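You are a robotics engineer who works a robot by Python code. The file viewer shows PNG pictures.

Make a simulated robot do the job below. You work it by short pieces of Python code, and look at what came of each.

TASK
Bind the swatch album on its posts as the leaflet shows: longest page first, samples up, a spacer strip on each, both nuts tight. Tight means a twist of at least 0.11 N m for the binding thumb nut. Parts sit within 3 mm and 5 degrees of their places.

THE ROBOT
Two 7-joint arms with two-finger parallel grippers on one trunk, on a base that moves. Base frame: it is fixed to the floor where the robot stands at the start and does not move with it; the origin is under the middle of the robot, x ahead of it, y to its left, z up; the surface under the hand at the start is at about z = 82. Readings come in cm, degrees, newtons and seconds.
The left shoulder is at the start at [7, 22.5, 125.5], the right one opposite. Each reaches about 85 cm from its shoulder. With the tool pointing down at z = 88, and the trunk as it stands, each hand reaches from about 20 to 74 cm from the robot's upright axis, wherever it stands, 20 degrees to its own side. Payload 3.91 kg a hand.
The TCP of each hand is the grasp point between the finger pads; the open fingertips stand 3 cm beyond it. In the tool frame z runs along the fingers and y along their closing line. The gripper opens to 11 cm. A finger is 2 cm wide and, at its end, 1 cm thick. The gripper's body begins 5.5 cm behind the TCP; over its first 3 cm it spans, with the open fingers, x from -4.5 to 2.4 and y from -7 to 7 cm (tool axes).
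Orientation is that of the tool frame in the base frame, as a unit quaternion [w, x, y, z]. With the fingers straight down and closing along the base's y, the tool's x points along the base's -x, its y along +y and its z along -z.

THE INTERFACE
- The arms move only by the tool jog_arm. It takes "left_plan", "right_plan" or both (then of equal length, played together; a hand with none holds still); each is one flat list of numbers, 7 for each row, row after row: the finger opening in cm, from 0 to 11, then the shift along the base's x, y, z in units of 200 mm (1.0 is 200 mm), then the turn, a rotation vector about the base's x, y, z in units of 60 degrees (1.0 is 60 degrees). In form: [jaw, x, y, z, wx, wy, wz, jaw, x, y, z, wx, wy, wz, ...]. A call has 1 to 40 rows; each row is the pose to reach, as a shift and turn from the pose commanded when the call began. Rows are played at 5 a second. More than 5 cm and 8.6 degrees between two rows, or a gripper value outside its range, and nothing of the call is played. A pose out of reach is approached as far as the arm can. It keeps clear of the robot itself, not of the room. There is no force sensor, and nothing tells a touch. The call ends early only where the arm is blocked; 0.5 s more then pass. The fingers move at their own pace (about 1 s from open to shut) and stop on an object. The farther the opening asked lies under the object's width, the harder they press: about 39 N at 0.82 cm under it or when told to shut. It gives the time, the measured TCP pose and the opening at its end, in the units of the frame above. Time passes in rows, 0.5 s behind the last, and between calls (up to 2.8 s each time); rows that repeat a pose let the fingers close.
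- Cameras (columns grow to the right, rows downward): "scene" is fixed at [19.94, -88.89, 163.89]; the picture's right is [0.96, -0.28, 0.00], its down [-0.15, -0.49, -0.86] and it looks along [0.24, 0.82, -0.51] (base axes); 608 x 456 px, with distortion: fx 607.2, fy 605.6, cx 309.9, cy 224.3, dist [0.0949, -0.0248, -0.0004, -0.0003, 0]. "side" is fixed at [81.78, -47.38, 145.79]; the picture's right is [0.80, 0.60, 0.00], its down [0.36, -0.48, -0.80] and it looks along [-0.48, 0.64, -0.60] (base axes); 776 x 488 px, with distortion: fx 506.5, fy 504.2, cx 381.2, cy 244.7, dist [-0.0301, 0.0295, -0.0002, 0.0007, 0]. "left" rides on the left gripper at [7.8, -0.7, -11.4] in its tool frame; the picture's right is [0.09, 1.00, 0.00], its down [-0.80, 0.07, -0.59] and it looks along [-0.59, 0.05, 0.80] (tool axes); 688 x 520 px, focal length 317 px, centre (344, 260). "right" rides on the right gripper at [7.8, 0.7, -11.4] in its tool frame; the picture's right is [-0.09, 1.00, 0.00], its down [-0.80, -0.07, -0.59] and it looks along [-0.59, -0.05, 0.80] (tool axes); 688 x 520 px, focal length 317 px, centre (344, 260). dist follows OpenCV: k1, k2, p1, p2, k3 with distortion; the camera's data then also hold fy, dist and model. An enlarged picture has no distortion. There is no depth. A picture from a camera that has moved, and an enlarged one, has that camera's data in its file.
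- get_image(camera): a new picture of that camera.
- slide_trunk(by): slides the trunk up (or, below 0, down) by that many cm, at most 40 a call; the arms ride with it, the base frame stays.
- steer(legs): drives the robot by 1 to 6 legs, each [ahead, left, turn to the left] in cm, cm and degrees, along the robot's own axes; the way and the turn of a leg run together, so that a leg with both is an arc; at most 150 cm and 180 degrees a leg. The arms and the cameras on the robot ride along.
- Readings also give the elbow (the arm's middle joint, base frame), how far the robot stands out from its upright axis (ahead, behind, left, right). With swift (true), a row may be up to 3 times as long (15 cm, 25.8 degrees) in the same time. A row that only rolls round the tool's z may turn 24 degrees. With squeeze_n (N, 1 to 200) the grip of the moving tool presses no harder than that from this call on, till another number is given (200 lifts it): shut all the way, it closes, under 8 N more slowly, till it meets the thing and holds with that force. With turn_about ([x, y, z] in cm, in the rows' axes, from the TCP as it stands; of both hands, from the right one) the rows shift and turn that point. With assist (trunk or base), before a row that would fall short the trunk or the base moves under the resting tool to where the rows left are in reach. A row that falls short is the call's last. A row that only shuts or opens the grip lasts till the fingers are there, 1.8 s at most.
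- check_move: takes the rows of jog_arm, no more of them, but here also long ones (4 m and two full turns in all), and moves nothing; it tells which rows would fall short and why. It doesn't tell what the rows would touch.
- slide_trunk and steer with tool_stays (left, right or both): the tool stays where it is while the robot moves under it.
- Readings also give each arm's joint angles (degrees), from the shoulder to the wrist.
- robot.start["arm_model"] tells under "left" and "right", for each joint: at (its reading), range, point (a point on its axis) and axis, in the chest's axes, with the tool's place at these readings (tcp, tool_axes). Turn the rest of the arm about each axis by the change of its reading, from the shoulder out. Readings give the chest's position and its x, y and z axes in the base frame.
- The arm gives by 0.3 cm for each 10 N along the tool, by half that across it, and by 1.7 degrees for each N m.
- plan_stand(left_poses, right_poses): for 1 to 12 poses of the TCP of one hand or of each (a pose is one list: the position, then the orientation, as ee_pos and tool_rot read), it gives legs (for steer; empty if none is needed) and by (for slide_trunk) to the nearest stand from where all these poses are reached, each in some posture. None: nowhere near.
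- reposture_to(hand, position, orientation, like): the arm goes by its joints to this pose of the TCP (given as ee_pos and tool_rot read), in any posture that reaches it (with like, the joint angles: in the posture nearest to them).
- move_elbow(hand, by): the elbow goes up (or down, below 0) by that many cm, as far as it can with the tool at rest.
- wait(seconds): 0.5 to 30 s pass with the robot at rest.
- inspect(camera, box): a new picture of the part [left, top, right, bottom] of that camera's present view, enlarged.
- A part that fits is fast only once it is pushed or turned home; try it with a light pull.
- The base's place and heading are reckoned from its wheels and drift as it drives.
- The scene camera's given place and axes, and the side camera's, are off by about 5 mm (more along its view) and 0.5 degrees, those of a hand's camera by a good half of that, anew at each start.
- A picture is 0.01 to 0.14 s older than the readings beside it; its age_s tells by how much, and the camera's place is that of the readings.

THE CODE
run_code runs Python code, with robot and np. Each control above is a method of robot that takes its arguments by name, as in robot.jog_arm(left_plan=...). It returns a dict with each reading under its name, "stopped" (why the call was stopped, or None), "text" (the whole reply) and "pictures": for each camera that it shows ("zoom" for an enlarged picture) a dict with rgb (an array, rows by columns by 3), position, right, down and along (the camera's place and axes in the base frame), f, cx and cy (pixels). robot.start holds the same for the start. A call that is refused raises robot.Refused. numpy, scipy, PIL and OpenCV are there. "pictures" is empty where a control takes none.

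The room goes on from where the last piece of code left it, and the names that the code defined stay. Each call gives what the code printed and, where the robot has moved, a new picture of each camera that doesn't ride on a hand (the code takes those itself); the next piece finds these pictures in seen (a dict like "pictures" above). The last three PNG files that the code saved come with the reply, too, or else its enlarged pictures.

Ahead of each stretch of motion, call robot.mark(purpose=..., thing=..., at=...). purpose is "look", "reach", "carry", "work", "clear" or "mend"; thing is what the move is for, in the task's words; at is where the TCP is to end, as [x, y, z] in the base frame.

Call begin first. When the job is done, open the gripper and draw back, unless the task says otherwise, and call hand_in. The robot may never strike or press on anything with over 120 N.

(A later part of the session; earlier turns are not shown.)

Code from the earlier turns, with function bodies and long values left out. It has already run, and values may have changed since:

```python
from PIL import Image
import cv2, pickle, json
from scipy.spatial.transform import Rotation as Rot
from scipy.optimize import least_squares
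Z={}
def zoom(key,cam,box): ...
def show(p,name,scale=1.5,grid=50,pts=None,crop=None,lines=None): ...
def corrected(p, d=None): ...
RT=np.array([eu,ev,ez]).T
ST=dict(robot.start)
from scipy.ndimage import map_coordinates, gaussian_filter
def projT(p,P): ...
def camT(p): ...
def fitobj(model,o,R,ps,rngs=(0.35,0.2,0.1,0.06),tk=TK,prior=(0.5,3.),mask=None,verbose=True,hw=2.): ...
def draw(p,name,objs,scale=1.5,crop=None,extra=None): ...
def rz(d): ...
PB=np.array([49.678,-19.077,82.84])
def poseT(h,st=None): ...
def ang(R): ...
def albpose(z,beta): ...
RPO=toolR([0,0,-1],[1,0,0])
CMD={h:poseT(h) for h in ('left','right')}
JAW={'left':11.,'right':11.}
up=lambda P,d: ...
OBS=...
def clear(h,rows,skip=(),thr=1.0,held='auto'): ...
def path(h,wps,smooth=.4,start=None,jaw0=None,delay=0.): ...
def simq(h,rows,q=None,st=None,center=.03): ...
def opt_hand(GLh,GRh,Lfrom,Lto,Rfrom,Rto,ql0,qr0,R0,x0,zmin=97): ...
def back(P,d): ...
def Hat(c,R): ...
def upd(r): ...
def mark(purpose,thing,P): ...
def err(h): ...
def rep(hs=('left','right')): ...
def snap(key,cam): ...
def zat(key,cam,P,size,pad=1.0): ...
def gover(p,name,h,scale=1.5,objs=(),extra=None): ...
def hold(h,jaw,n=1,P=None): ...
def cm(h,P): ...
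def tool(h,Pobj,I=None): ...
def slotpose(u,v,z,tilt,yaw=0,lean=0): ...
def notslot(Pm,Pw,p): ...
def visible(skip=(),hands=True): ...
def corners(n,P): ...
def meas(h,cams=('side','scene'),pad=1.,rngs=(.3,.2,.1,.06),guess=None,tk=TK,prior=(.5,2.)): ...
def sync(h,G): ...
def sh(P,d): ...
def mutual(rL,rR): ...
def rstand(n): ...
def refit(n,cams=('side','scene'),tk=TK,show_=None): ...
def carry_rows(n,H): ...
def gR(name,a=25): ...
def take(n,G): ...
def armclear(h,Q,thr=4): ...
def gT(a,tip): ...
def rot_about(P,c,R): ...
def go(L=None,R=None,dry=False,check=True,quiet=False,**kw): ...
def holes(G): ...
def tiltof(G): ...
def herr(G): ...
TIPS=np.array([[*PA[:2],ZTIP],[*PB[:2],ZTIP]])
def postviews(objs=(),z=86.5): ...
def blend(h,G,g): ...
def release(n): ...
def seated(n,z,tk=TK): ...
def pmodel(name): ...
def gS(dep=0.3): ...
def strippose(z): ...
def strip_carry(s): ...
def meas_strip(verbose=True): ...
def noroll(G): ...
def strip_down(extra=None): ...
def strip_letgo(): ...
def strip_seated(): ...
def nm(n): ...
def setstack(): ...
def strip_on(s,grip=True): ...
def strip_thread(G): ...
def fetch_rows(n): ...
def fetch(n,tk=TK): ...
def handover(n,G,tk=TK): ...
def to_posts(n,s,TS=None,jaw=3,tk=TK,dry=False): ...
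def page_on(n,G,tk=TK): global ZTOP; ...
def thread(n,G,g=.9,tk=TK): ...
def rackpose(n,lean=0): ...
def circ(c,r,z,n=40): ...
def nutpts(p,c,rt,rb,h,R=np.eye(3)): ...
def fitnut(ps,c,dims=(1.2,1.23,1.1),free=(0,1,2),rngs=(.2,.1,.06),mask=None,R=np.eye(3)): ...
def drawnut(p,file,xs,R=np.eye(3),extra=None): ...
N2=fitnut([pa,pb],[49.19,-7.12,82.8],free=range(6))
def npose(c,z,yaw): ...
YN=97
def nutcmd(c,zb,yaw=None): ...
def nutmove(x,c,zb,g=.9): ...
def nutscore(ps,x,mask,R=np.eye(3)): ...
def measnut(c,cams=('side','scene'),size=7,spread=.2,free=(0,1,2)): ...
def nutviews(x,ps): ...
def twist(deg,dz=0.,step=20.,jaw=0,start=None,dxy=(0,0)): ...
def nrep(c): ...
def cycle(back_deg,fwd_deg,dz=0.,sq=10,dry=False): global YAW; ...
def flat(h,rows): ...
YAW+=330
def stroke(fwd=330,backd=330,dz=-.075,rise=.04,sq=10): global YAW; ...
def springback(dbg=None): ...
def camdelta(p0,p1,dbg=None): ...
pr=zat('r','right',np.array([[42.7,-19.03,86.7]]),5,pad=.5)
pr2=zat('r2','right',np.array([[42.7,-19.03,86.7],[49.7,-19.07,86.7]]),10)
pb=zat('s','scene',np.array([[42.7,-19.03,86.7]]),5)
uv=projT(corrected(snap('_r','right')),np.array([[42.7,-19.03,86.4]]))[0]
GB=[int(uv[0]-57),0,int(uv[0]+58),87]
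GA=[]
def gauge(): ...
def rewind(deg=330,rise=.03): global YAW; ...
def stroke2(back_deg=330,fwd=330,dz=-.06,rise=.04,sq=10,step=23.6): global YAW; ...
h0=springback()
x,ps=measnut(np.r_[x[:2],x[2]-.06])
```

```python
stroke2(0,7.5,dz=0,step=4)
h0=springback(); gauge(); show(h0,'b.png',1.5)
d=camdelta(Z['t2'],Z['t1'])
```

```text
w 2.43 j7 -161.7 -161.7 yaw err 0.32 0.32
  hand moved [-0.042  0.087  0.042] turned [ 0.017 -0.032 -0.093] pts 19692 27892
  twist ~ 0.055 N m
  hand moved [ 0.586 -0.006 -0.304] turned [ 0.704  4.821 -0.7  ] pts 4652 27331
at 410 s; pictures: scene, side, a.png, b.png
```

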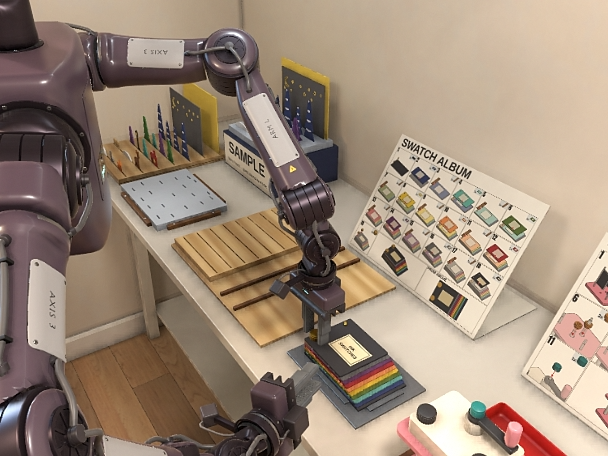

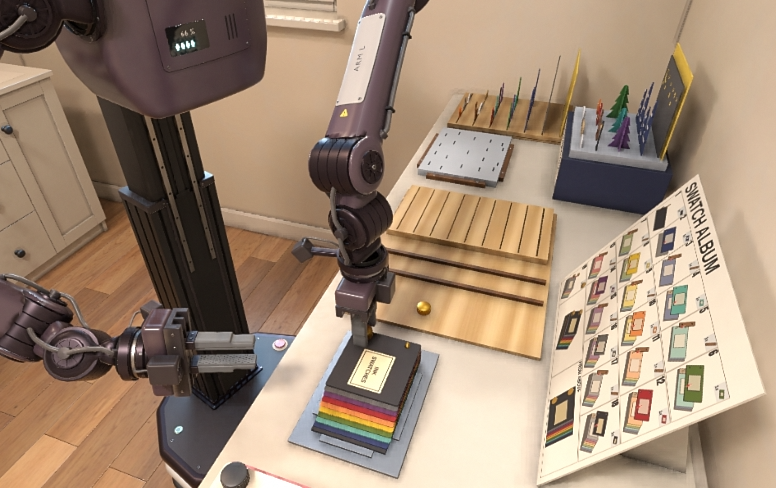

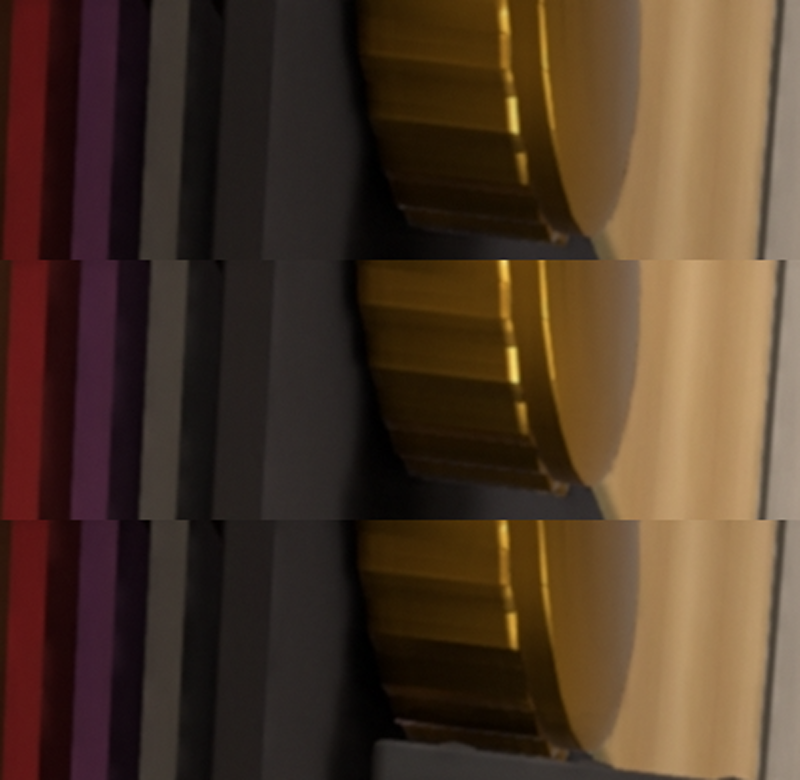

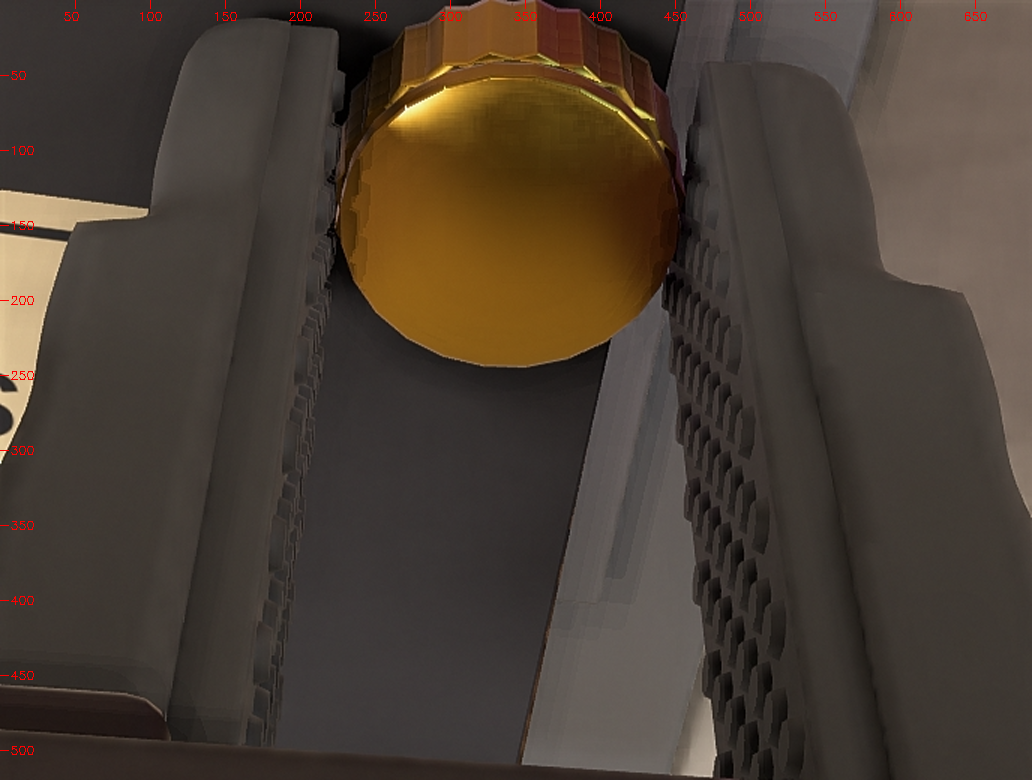

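```python
stroke2(120,105,dz=0,rise=.05,sq=22,step=15)
gauge(); ha=zoom('ha','left',[270,180,420,293]); ea=err('left'); print(ea[0].round(2),ea[1].round(2),ST['left_joint angles'],ST['left_width'])
show(ha,'b.png',1.2)
postviews()
gauge()
```

```text
[-0.07  0.01 -0.02] [0.   0.11 0.23] [91.0, -8.4, -129.6, 71.8, -51.9, 12.5, -150.4] 2.3
at 415 s; pictures: scene, side, b.png, a.png
```

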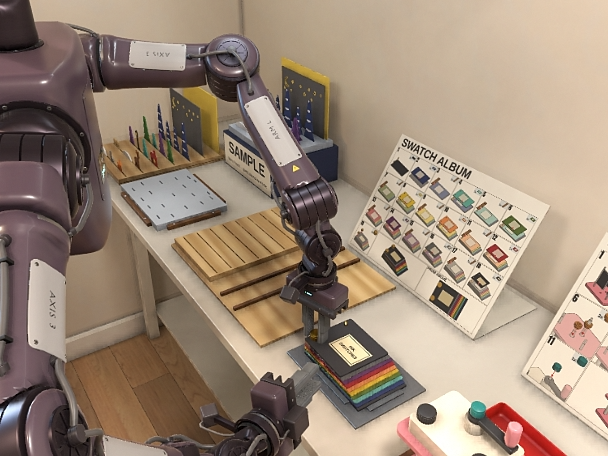

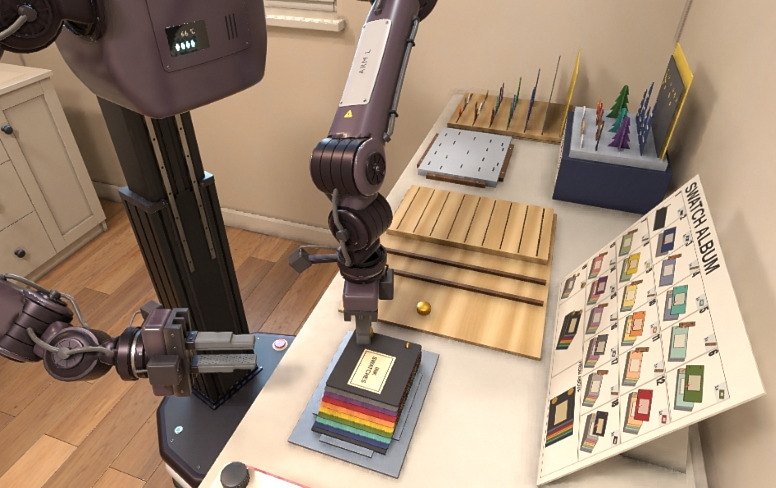

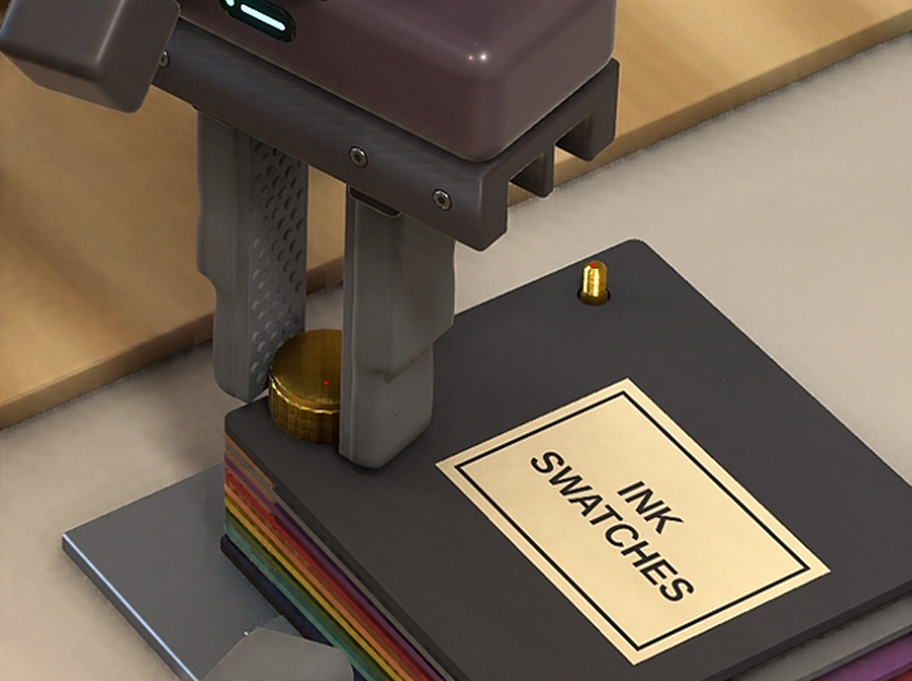

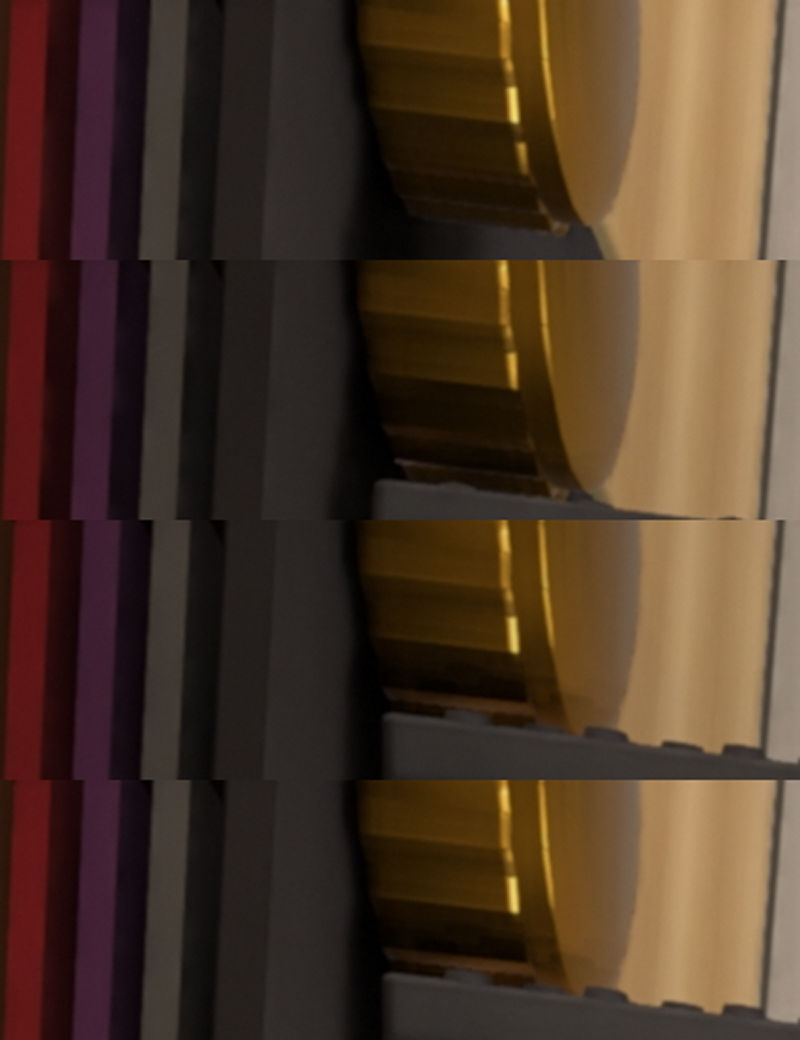

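```python
stroke2(0,7.5,dz=0,sq=22,step=4)
p0=snap('t0','left'); gauge(); hb=zoom('hb','left',[270,180,420,293]); eb=err('left'); print(eb[0].round(2),eb[1].round(2),ST['left_joint angles'],ST['left_width'])
Image.fromarray(np.vstack([np.asarray(h['rgb'])[:300] for h in (ha,hb)]).astype(np.uint8)).resize((1032,900)).save('b.png')
```

```text
[-0.02  0.05 -0.02] [ 0.11 -0.12  0.69] [92.0, -9.1, -131.2, 72.4, -50.3, 13.3, -155.9] 2.35
at 415 s; pictures: scene, side, a.png, b.png
```

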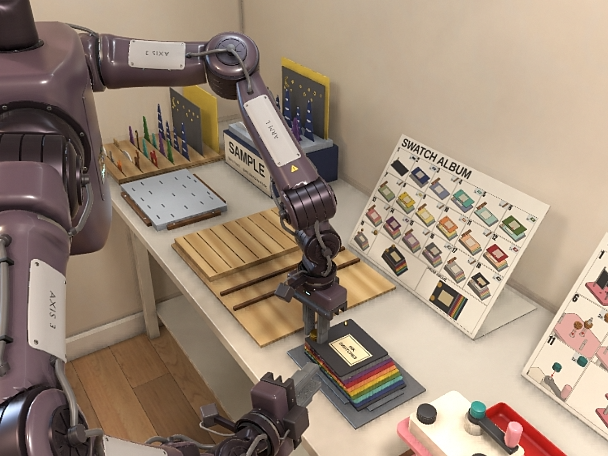

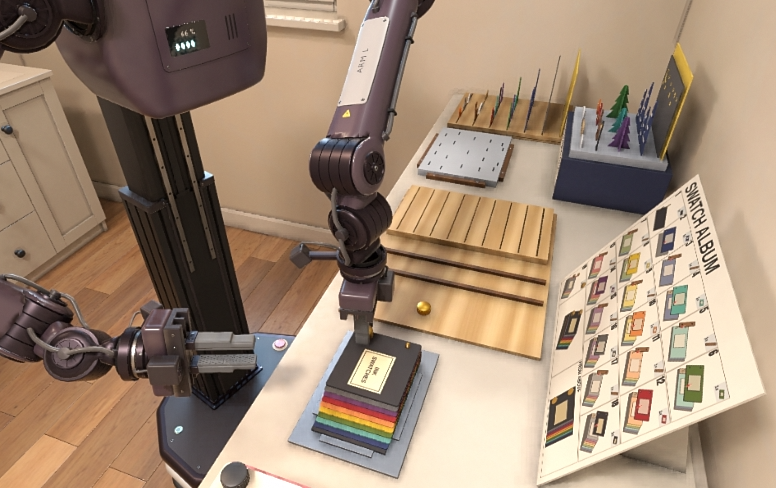

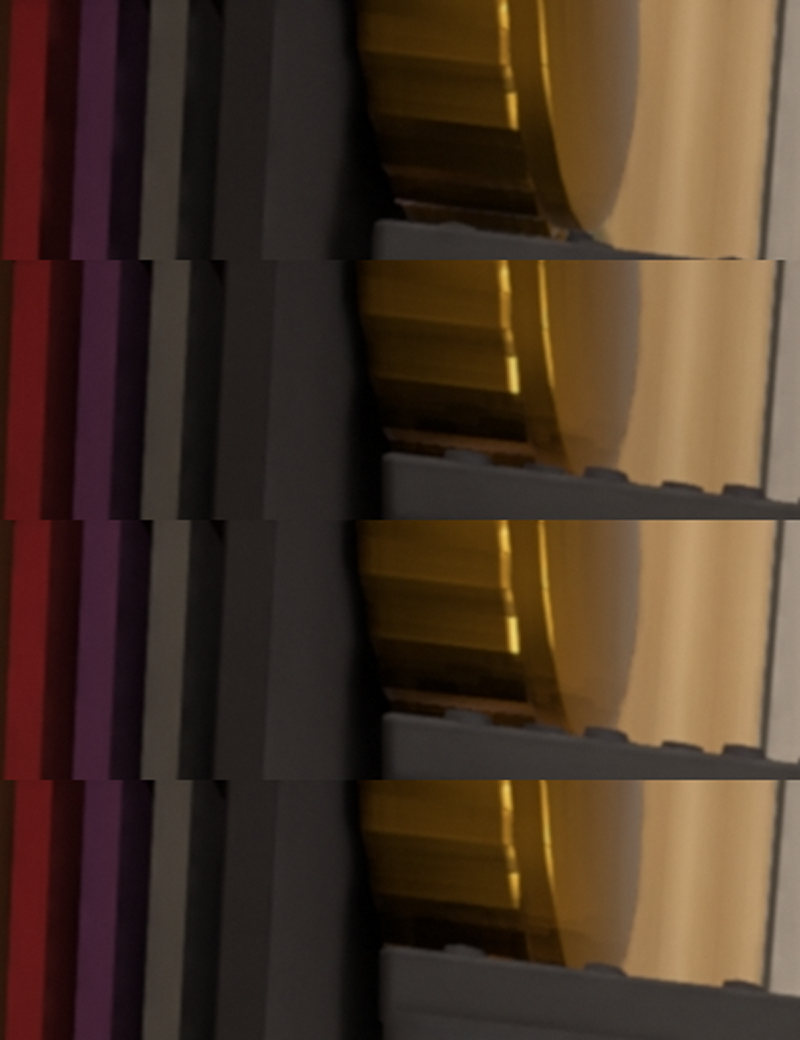

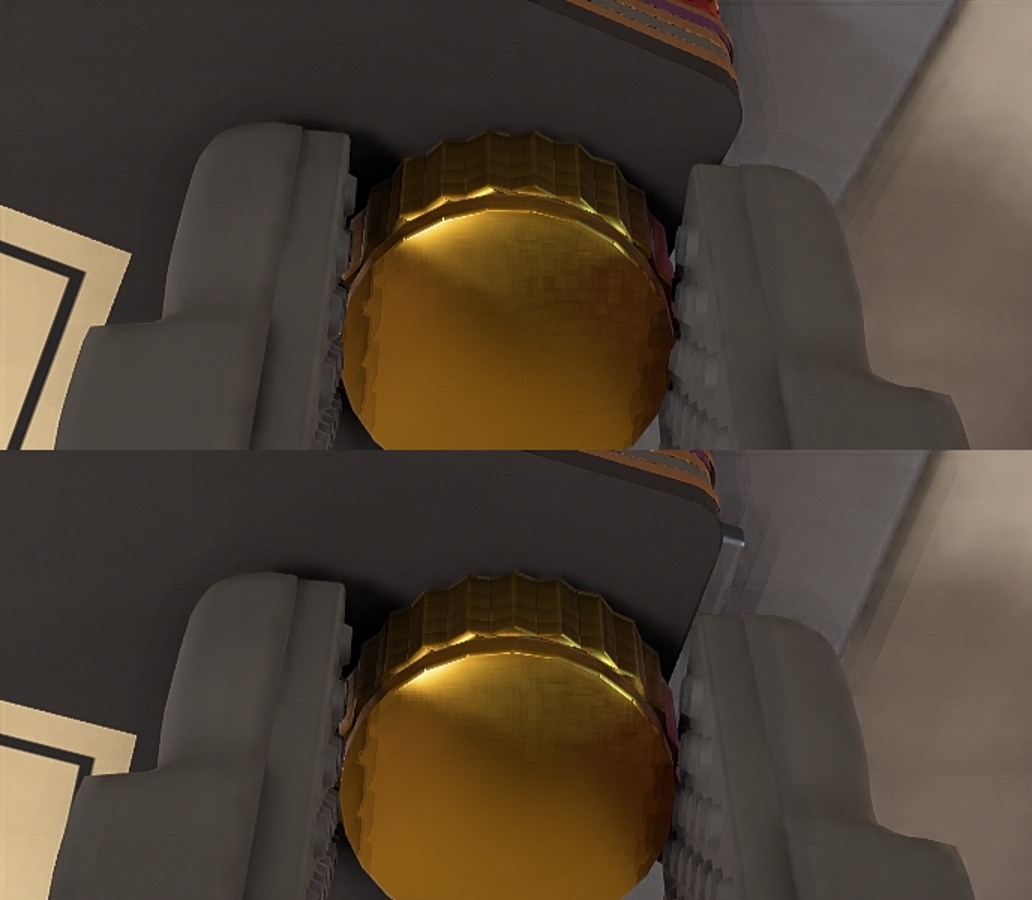

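```python
h0=springback(); gauge()
x,ps=measnut(np.r_[x[:2],86.48]); XA=x.copy()
P=albpose(86.16,0); ps2=[zat('m'+c,c,corners('black',P),8) for c in ('side','scene')]
Gs=fitobj(pmodel('black'),*P,ps2,mask=visible(['black','jig','stack']),rngs=(.2,.1,.06,.04),prior=(.3,2),tk=.3); print(herr(Gs))
pr=zoom('r','right',GB); drawnut(pr,None,[x]); draw(pr,'b.png',[(pmodel('black'),*Gs)],extra=np.vstack([nutpts(pr,x[:3],*x[3:])[0],circ(x,1.227,86.32)]))
pB=zat('pB','side',np.array([*PB[:2],86.7]),4); show(pB,'c.png',6,crop=(310,180,470,300),pts=projT(pB,np.array([[*PB[:2],z] for z in (87.11,86.48,86.32)])),grid=20)
```

```text
w 2.35 j7 -155.9 -156.4 yaw err 0.69 0.11
  hand moved [-0.031 -0.123  0.029] turned [ 0.047 -0.    -0.663] pts 16995 26343
  twist ~ 0.39 N m
  nut [(53, np.int64(78), [42.75, -19.01, 86.49]), (52, np.int64(78), [42.75, -19.0, 86.48]), (52, np.int64(78), [42.75, -19.0, 86.48])]
  fit d [ 0.014 -0.012 -0.028  0.046 -0.38  -0.549] inl [(110, 123), (79, 119)]
([[0.01, 0.02, 86.11], [0.02, -0.05, 86.16]], (-0.1, 0.4))
at 416 s; pictures: scene, side, a.png, b.png, c.png
```

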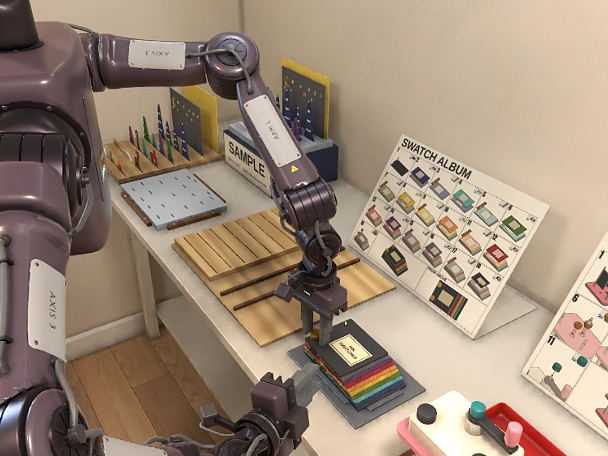

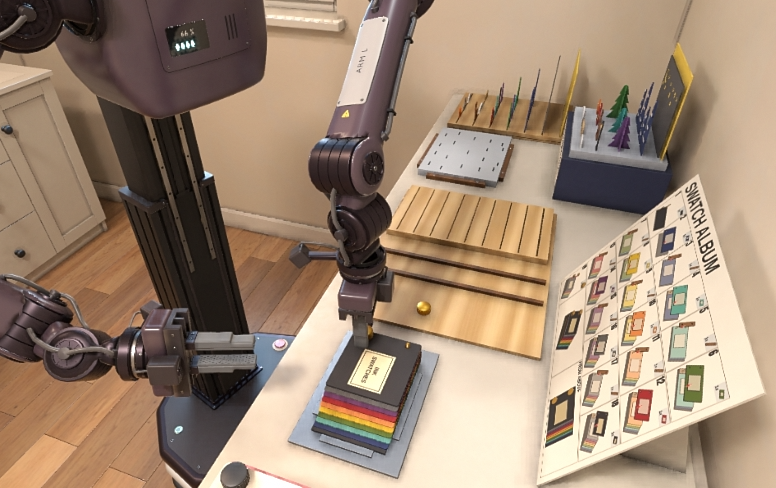

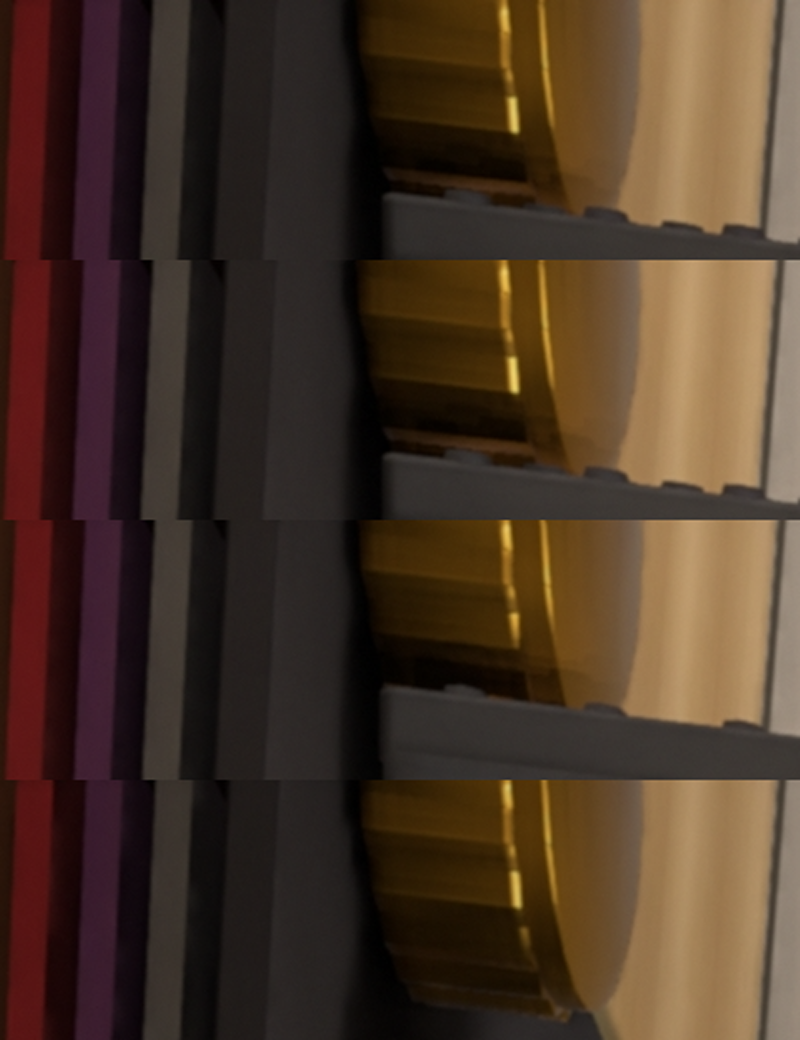

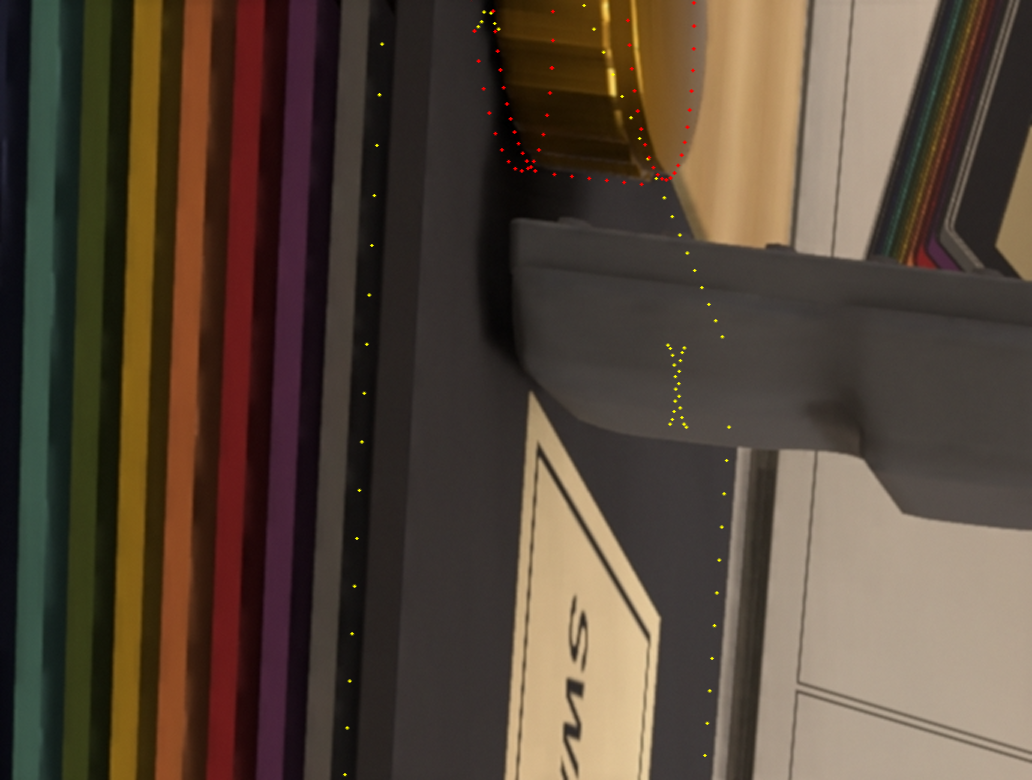

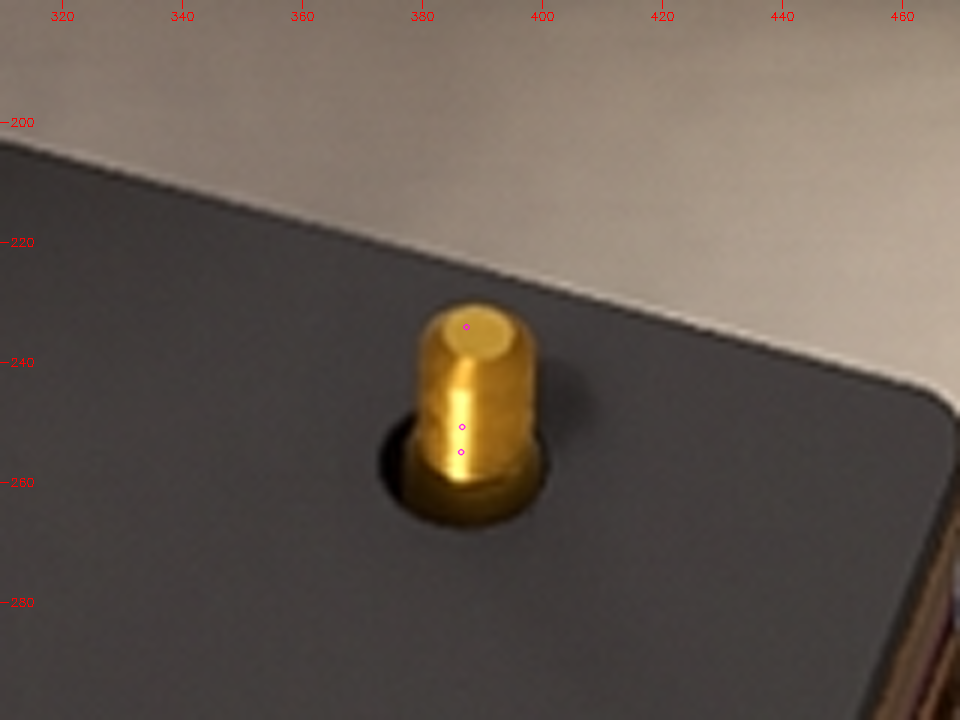

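```python
OBS['nutA']=(np.array([XA[0],XA[1],87.0]),np.eye(3),np.array([1.0,1.0,.6]))
c0=CMD['left']; TS=(np.array([N2[0]-.06,N2[1]-.05,86.0]),rz(YN)@RPO)
def yp(p,yaw): return np.array(p,float),rz(yaw)@RPO
a=c0[0]+[0,0,2.6]; b=TS[0]+[0,0,4.]; a[2]=92.3; m=np.array([b[0]-.8,b[1]-1.5,92.])
rL=path('left',[(yp(a,YAW+12),3.6,8,100),(yp(a+(m-a)*.5,-40),3.8,14,105),(yp(m,70),3.8,14,105),(yp(TS[0]+[0,0,2.],YN),3.8,10,80),(TS,3.8,5)],smooth=.3)
print(len(rL),clear('left',rL,thr=1.2),mutual(rL,hold('right',2.2))); Q=simq('left',rL); print(armclear('left',Q))
go(L=rL,dry=True)
mark('reach','binding thumb nut',TS)
try:
    go(L=rL); YAW=YN
    ph=zat('h','left',N2[:3]+[0,0,.8],7); gover(ph,'c.png','left')
    for c,f in (('side','a.png'),('scene','b.png')): gover(zat('n',c,N2[:3]+[-1,-3,2],12),f,'left')
except robot.Refused as e: print('refused',e)
```

```text
19 {('fing', 'stack'): (0.77, 0), ('fing', 'nutA'): (0.53, 0.5), ('fing', 'nut2'): (0.63, 16.5), ('fing', 'tray'): (0.2, 18), ('fing', 'table'): (1.05, 18)} {'hands': (9.83, 2)}
 sim left 19 rows; end [ 65.  20. -91.  70. -72. -19.  72.] min margin [77. 15. 17. 67.  6. 96. 17.] err 0.0
{}
dry 19 rows
refused row 3 steps farther than a row can; nothing moved
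at 416 s; pictures: scene, side
```

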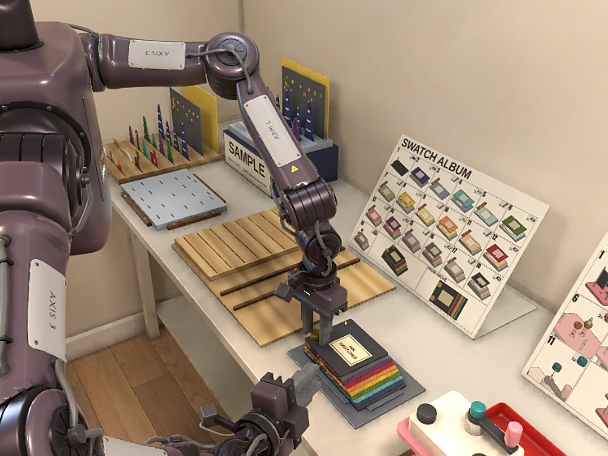

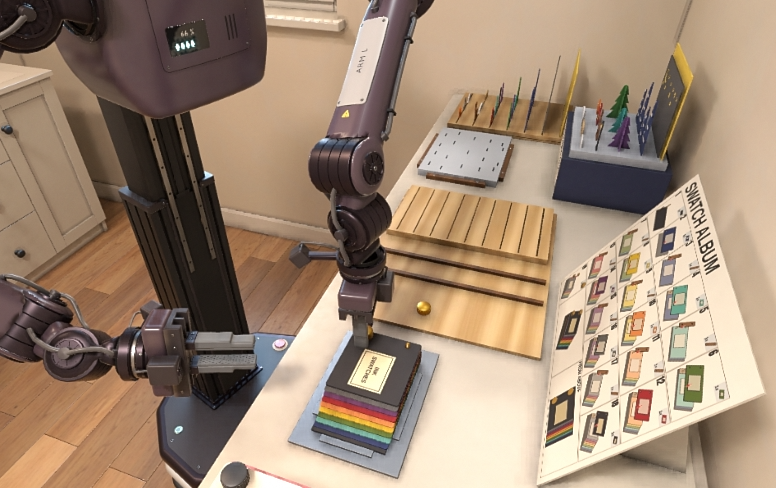

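```python
TS=(np.array([N2[0]-.06,N2[1]-.05,86.06]),rz(YN)@RPO)
rL=path('left',[(yp(a,YAW+22),3.6,8,42),(yp(a+(m-a)*.5,-45),3.8,14,42),(yp(m,62),3.8,14,42),(yp(TS[0]+[0,0,2.],YN-6),3.8,10,42),(TS,3.8,4,42)],smooth=.3)
print(len(rL),clear('left',rL,thr=1.2),mutual(rL,hold('right',2.2)))
mark('reach','binding thumb nut',TS)
go(L=rL); YAW=YN
ph=zat('h','left',N2[:3]+[0,0,.8],7); gover(ph,'c.png','left')
for c,f in (('side','a.png'),('scene','b.png')): gover(zat('n',c,N2[:3]+[-2,-5,2.5],14),f,'left')
Nh=fitnut([ph],N2[:3]+[.05,-.12,0],N2[3:],free=(0,1)); print(Nh[:2]-poseT('left')[0][:2])
```

```text
36 {('fing', 'stack'): (0.59, 0), ('fing', 'nutA'): (0.5, 0.5), ('fing', 'nut2'): (0.6, 33.5), ('fing', 'tray'): (0.26, 35), ('fing', 'table'): (1.11, 35)} {'hands': (9.36, 2)}
left at [49.21 -7.15 86.28] err [0.05 0.01 0.22] [-0.07  0.09 -0.05] w 3.87 q [ 68.  20. -98.  72. -69. -15.  76.]
t 423.7 chest [0.43, -0.19, 133.6] stopped None
  nut [49.331 -7.395 82.848  1.177  1.227  1.055] [(74, 87)]
[ 0.12  -0.249]
at 424 s; pictures: scene, side, c.png, a.png, b.png
```

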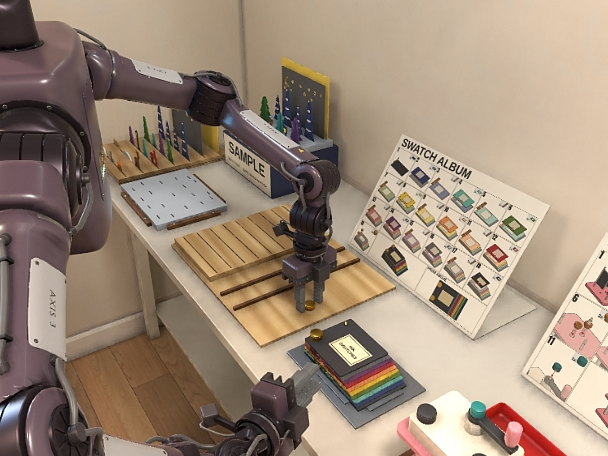

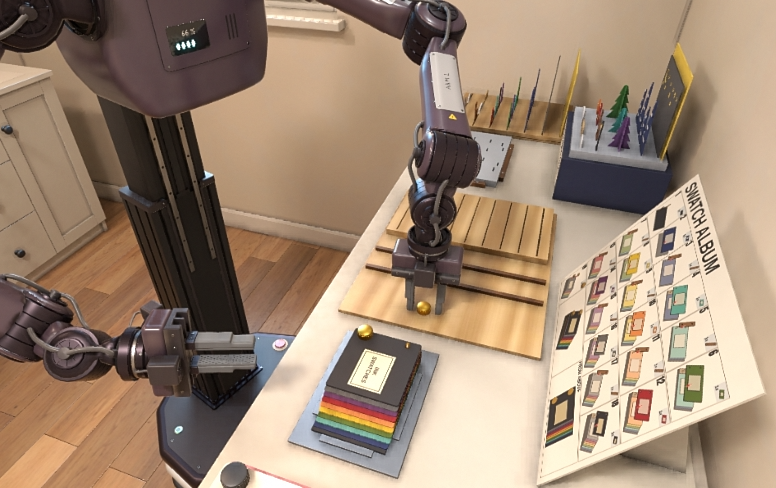

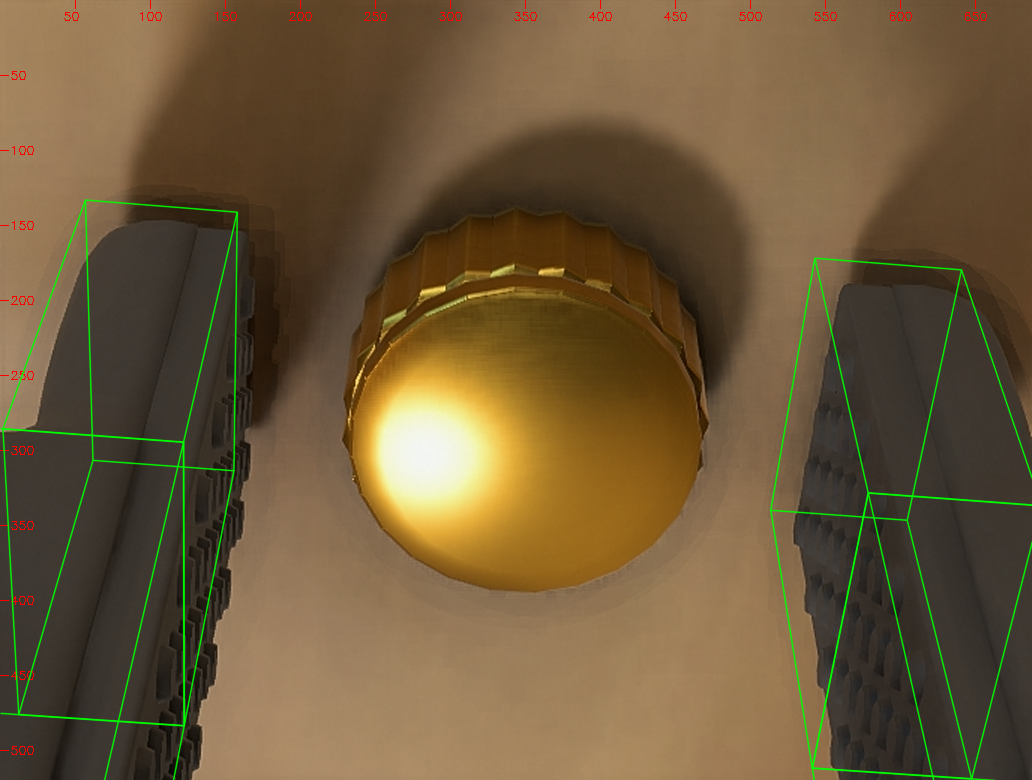

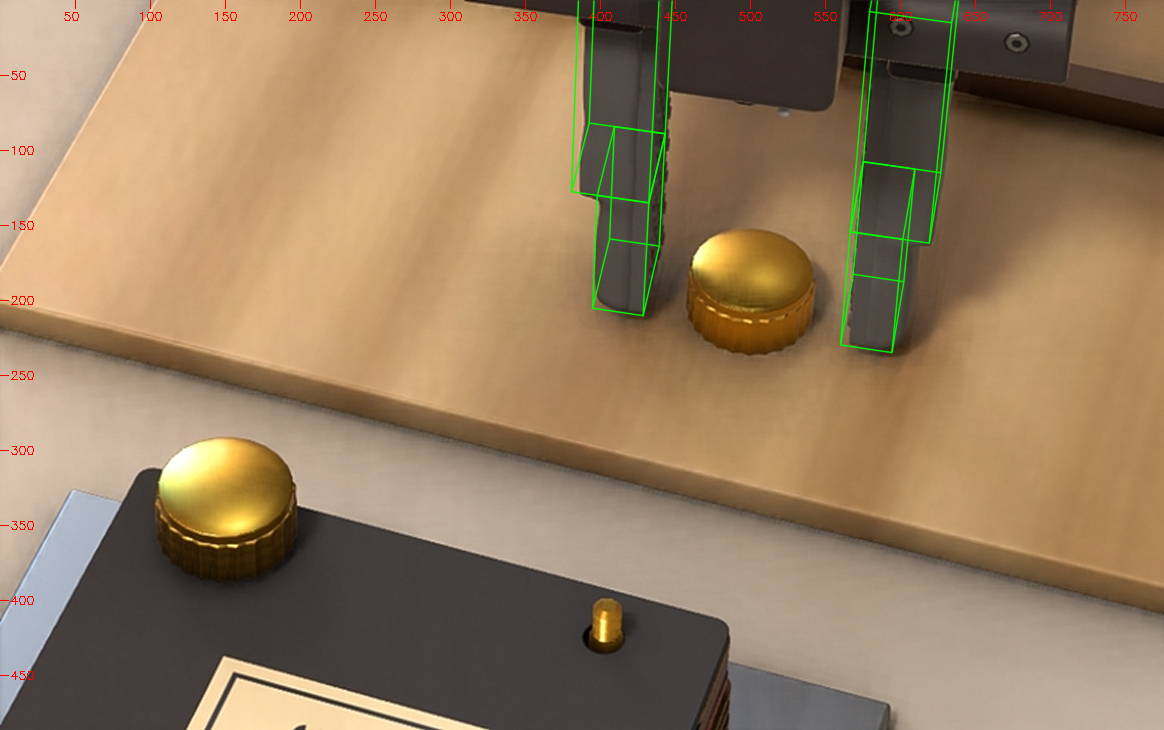

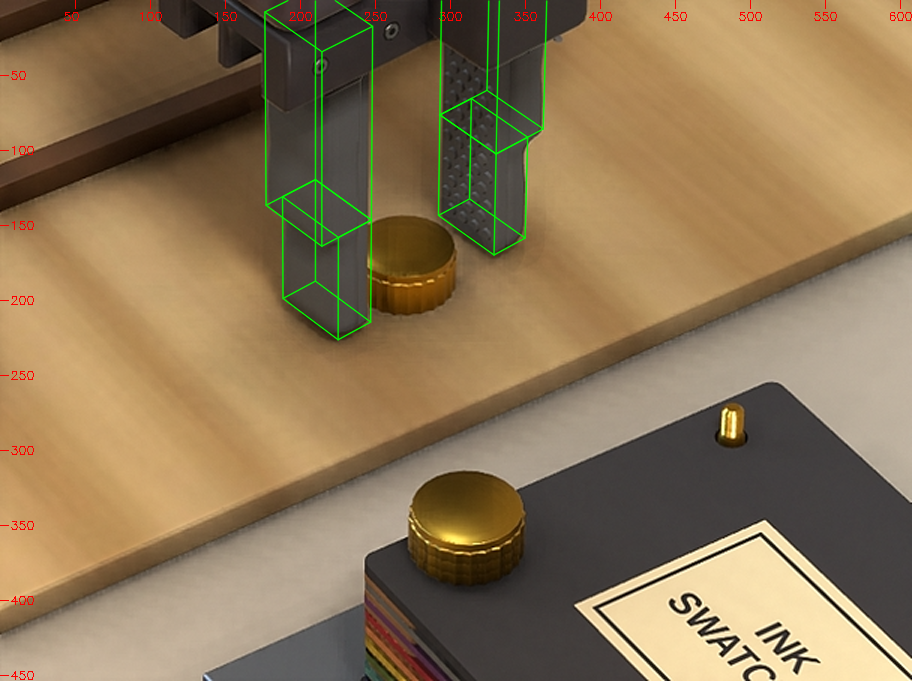

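```python
P0=sh(CMD['left'],[0,0,-.12])
mark('reach','binding thumb nut',P0)
go(L=[(P0,3.2)]+hold('left',0,1,P0),squeeze_n=14)
x,ps=measnut(N2); NO=x[:3]-CMD['left'][0]; print('nut - cmd',NO)
assert 2.25<ST['left_width']<2.55
gover(zat('h','left',x[:3]+[0,0,.8],7),'c.png','left')
PBn=np.array([49.72,-19.065]); del OBS['nut2']
NO=np.array([.0,.08,NO[2]])
c0=CMD['left']; T1=nutcmd(PBn,87.4)
rL=path('left',[(up(c0,4.5),0,10),((np.array([c0[0][0]+.2,-12,92.3]),c0[1]),0,14),(up(T1,1.5),0,11),(T1,0,3)],smooth=.4)
print(clear('left',rL,thr=1.5),len(rL))
mark('carry','binding thumb nut',T1); go(L=rL)
x,ps=measnut(np.r_[PBn,87.4],spread=.3); print(x[:2]-PBn,'nut-cmd',x[:3]-CMD['left'][0]); nutviews(x,ps)
```

```text
left at [49.14 -7.18 85.95] err [-0.02 -0.02  0.01] [ 0.25  0.06 -0.05] w 2.42 q [ 68.  19. -98.  71. -69. -15.  76.]
t 425.7 chest [0.41, -0.18, 133.61] stopped None
  nut [(73, np.int64(97), [49.25, -7.12, 82.83]), (73, np.int64(97), [49.25, -7.12, 82.83]), (73, np.int64(97), [49.25, -7.12, 82.83])]
nut - cmd [ 0.091  0.034 -3.112]
{('fing', 'tray'): (0.68, 0), ('fing', 'postB'): (0.4, 11), ('fing', 'stack'): (1.18, 11)} 12
left at [ 49.79 -19.24  90.56] err [ 0.07 -0.1   0.05] [ 0.25  0.06 -0.05] w 2.42 q [  75.   -4. -100.   47.  -74.   -5.   77.]
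t 428.5 chest [0.56, -0.28, 133.42] stopped None
  nut [(66, np.int64(90), [49.79, -19.17, 87.33]), (66, np.int64(90), [49.79, -19.18, 87.33]), (65, np.int64(90), [49.79, -19.17, 87.33])]
[ 0.067 -0.109] nut-cmd [ 0.067 -0.029 -3.181]
at 429 s; pictures: scene, side, c.png, a.png, b.png
```

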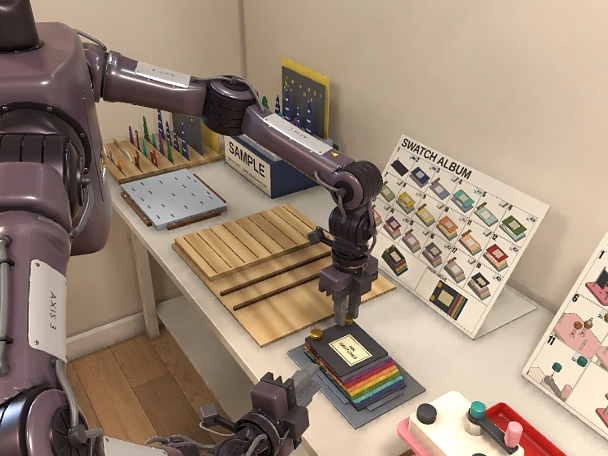

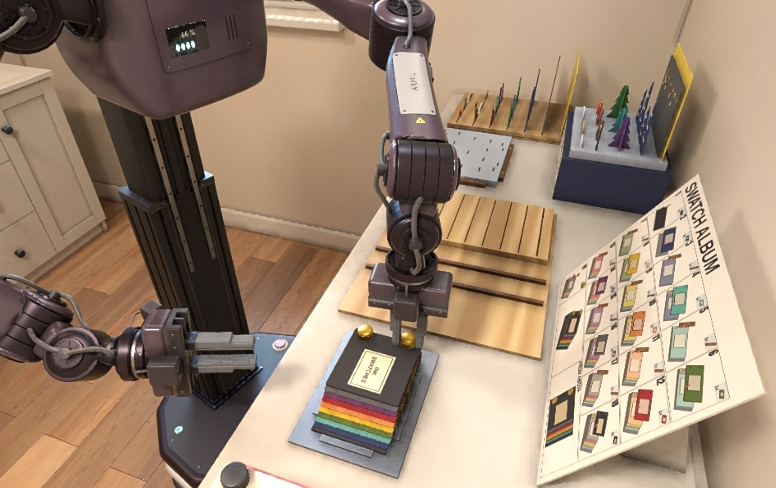

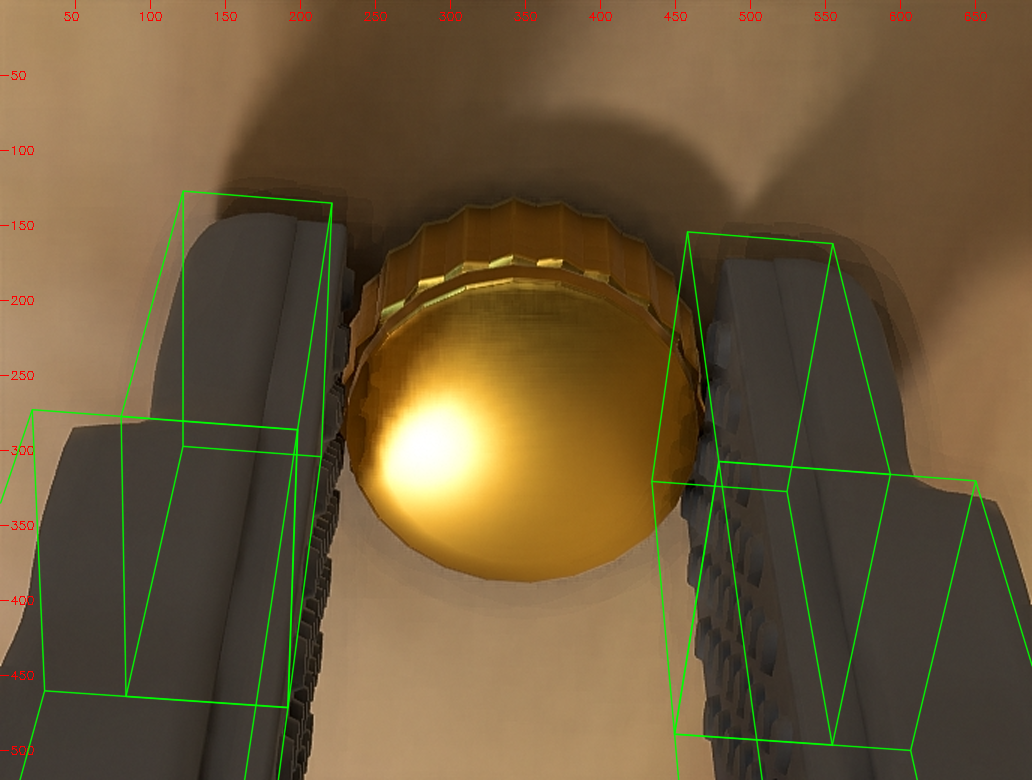

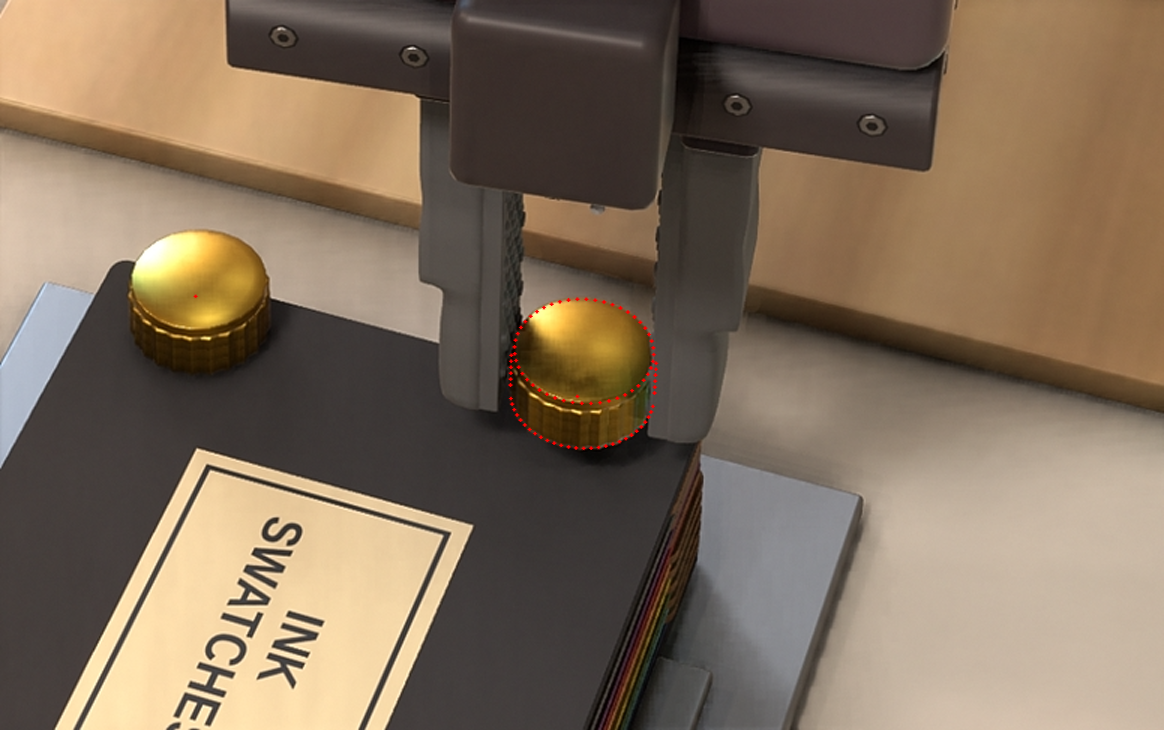

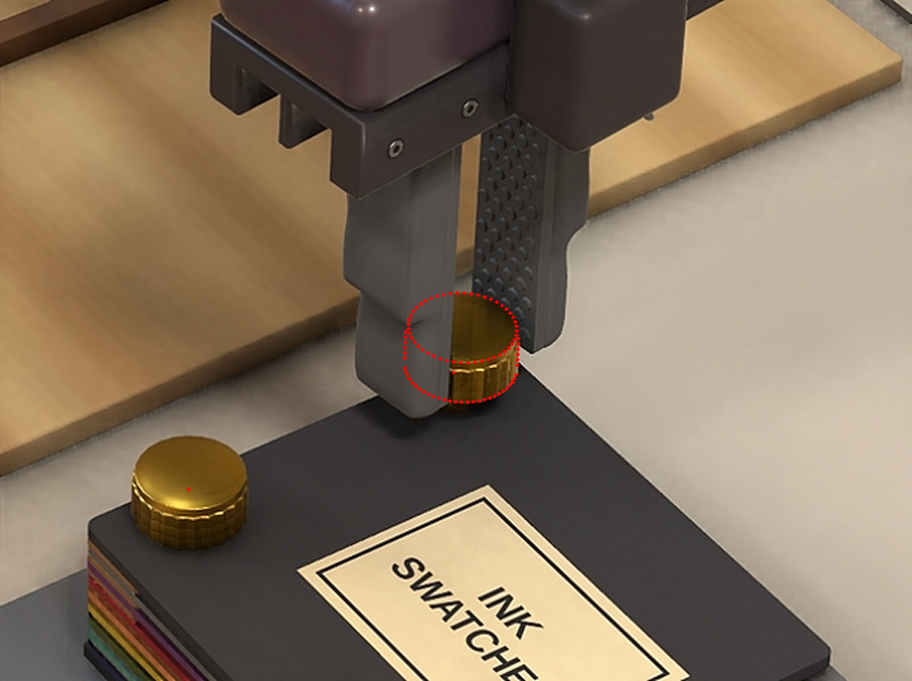

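```python
c0=CMD['left']; T0=sh(c0,[-.06,.05,-.1]); T1=sh(T0,[0,0,-.6])
mark('carry','binding thumb nut',T1); go(L=path('left',[(T0,0,.7),(T1,0,.7)],smooth=.1))
x,ps=measnut(np.r_[PBn,86.85]); print(x[:2]-PBn,'nut-cmd',x[:3]-CMD['left'][0]); nutviews(x,ps)
gover(zat('h','left',x[:3]+[0,0,.8],7),'c.png','left')
```

```text
left at [ 49.79 -19.17  89.92] err [ 0.13 -0.07  0.11] [ 0.23 -0.1  -0.05] w 2.42 q [  75.   -5. -101.   46.  -73.   -5.   76.]
t 429.8 chest [0.35, -0.27, 133.42] stopped None
  nut [(70, np.int64(93), [49.74, -19.08, 86.75]), (70, np.int64(93), [49.74, -19.08, 86.75]), (70, np.int64(93), [49.74, -19.08, 86.75])]
[ 0.019 -0.017] nut-cmd [ 0.079  0.013 -3.059]
at 430 s; pictures: scene, side, a.png, b.png, c.png
```

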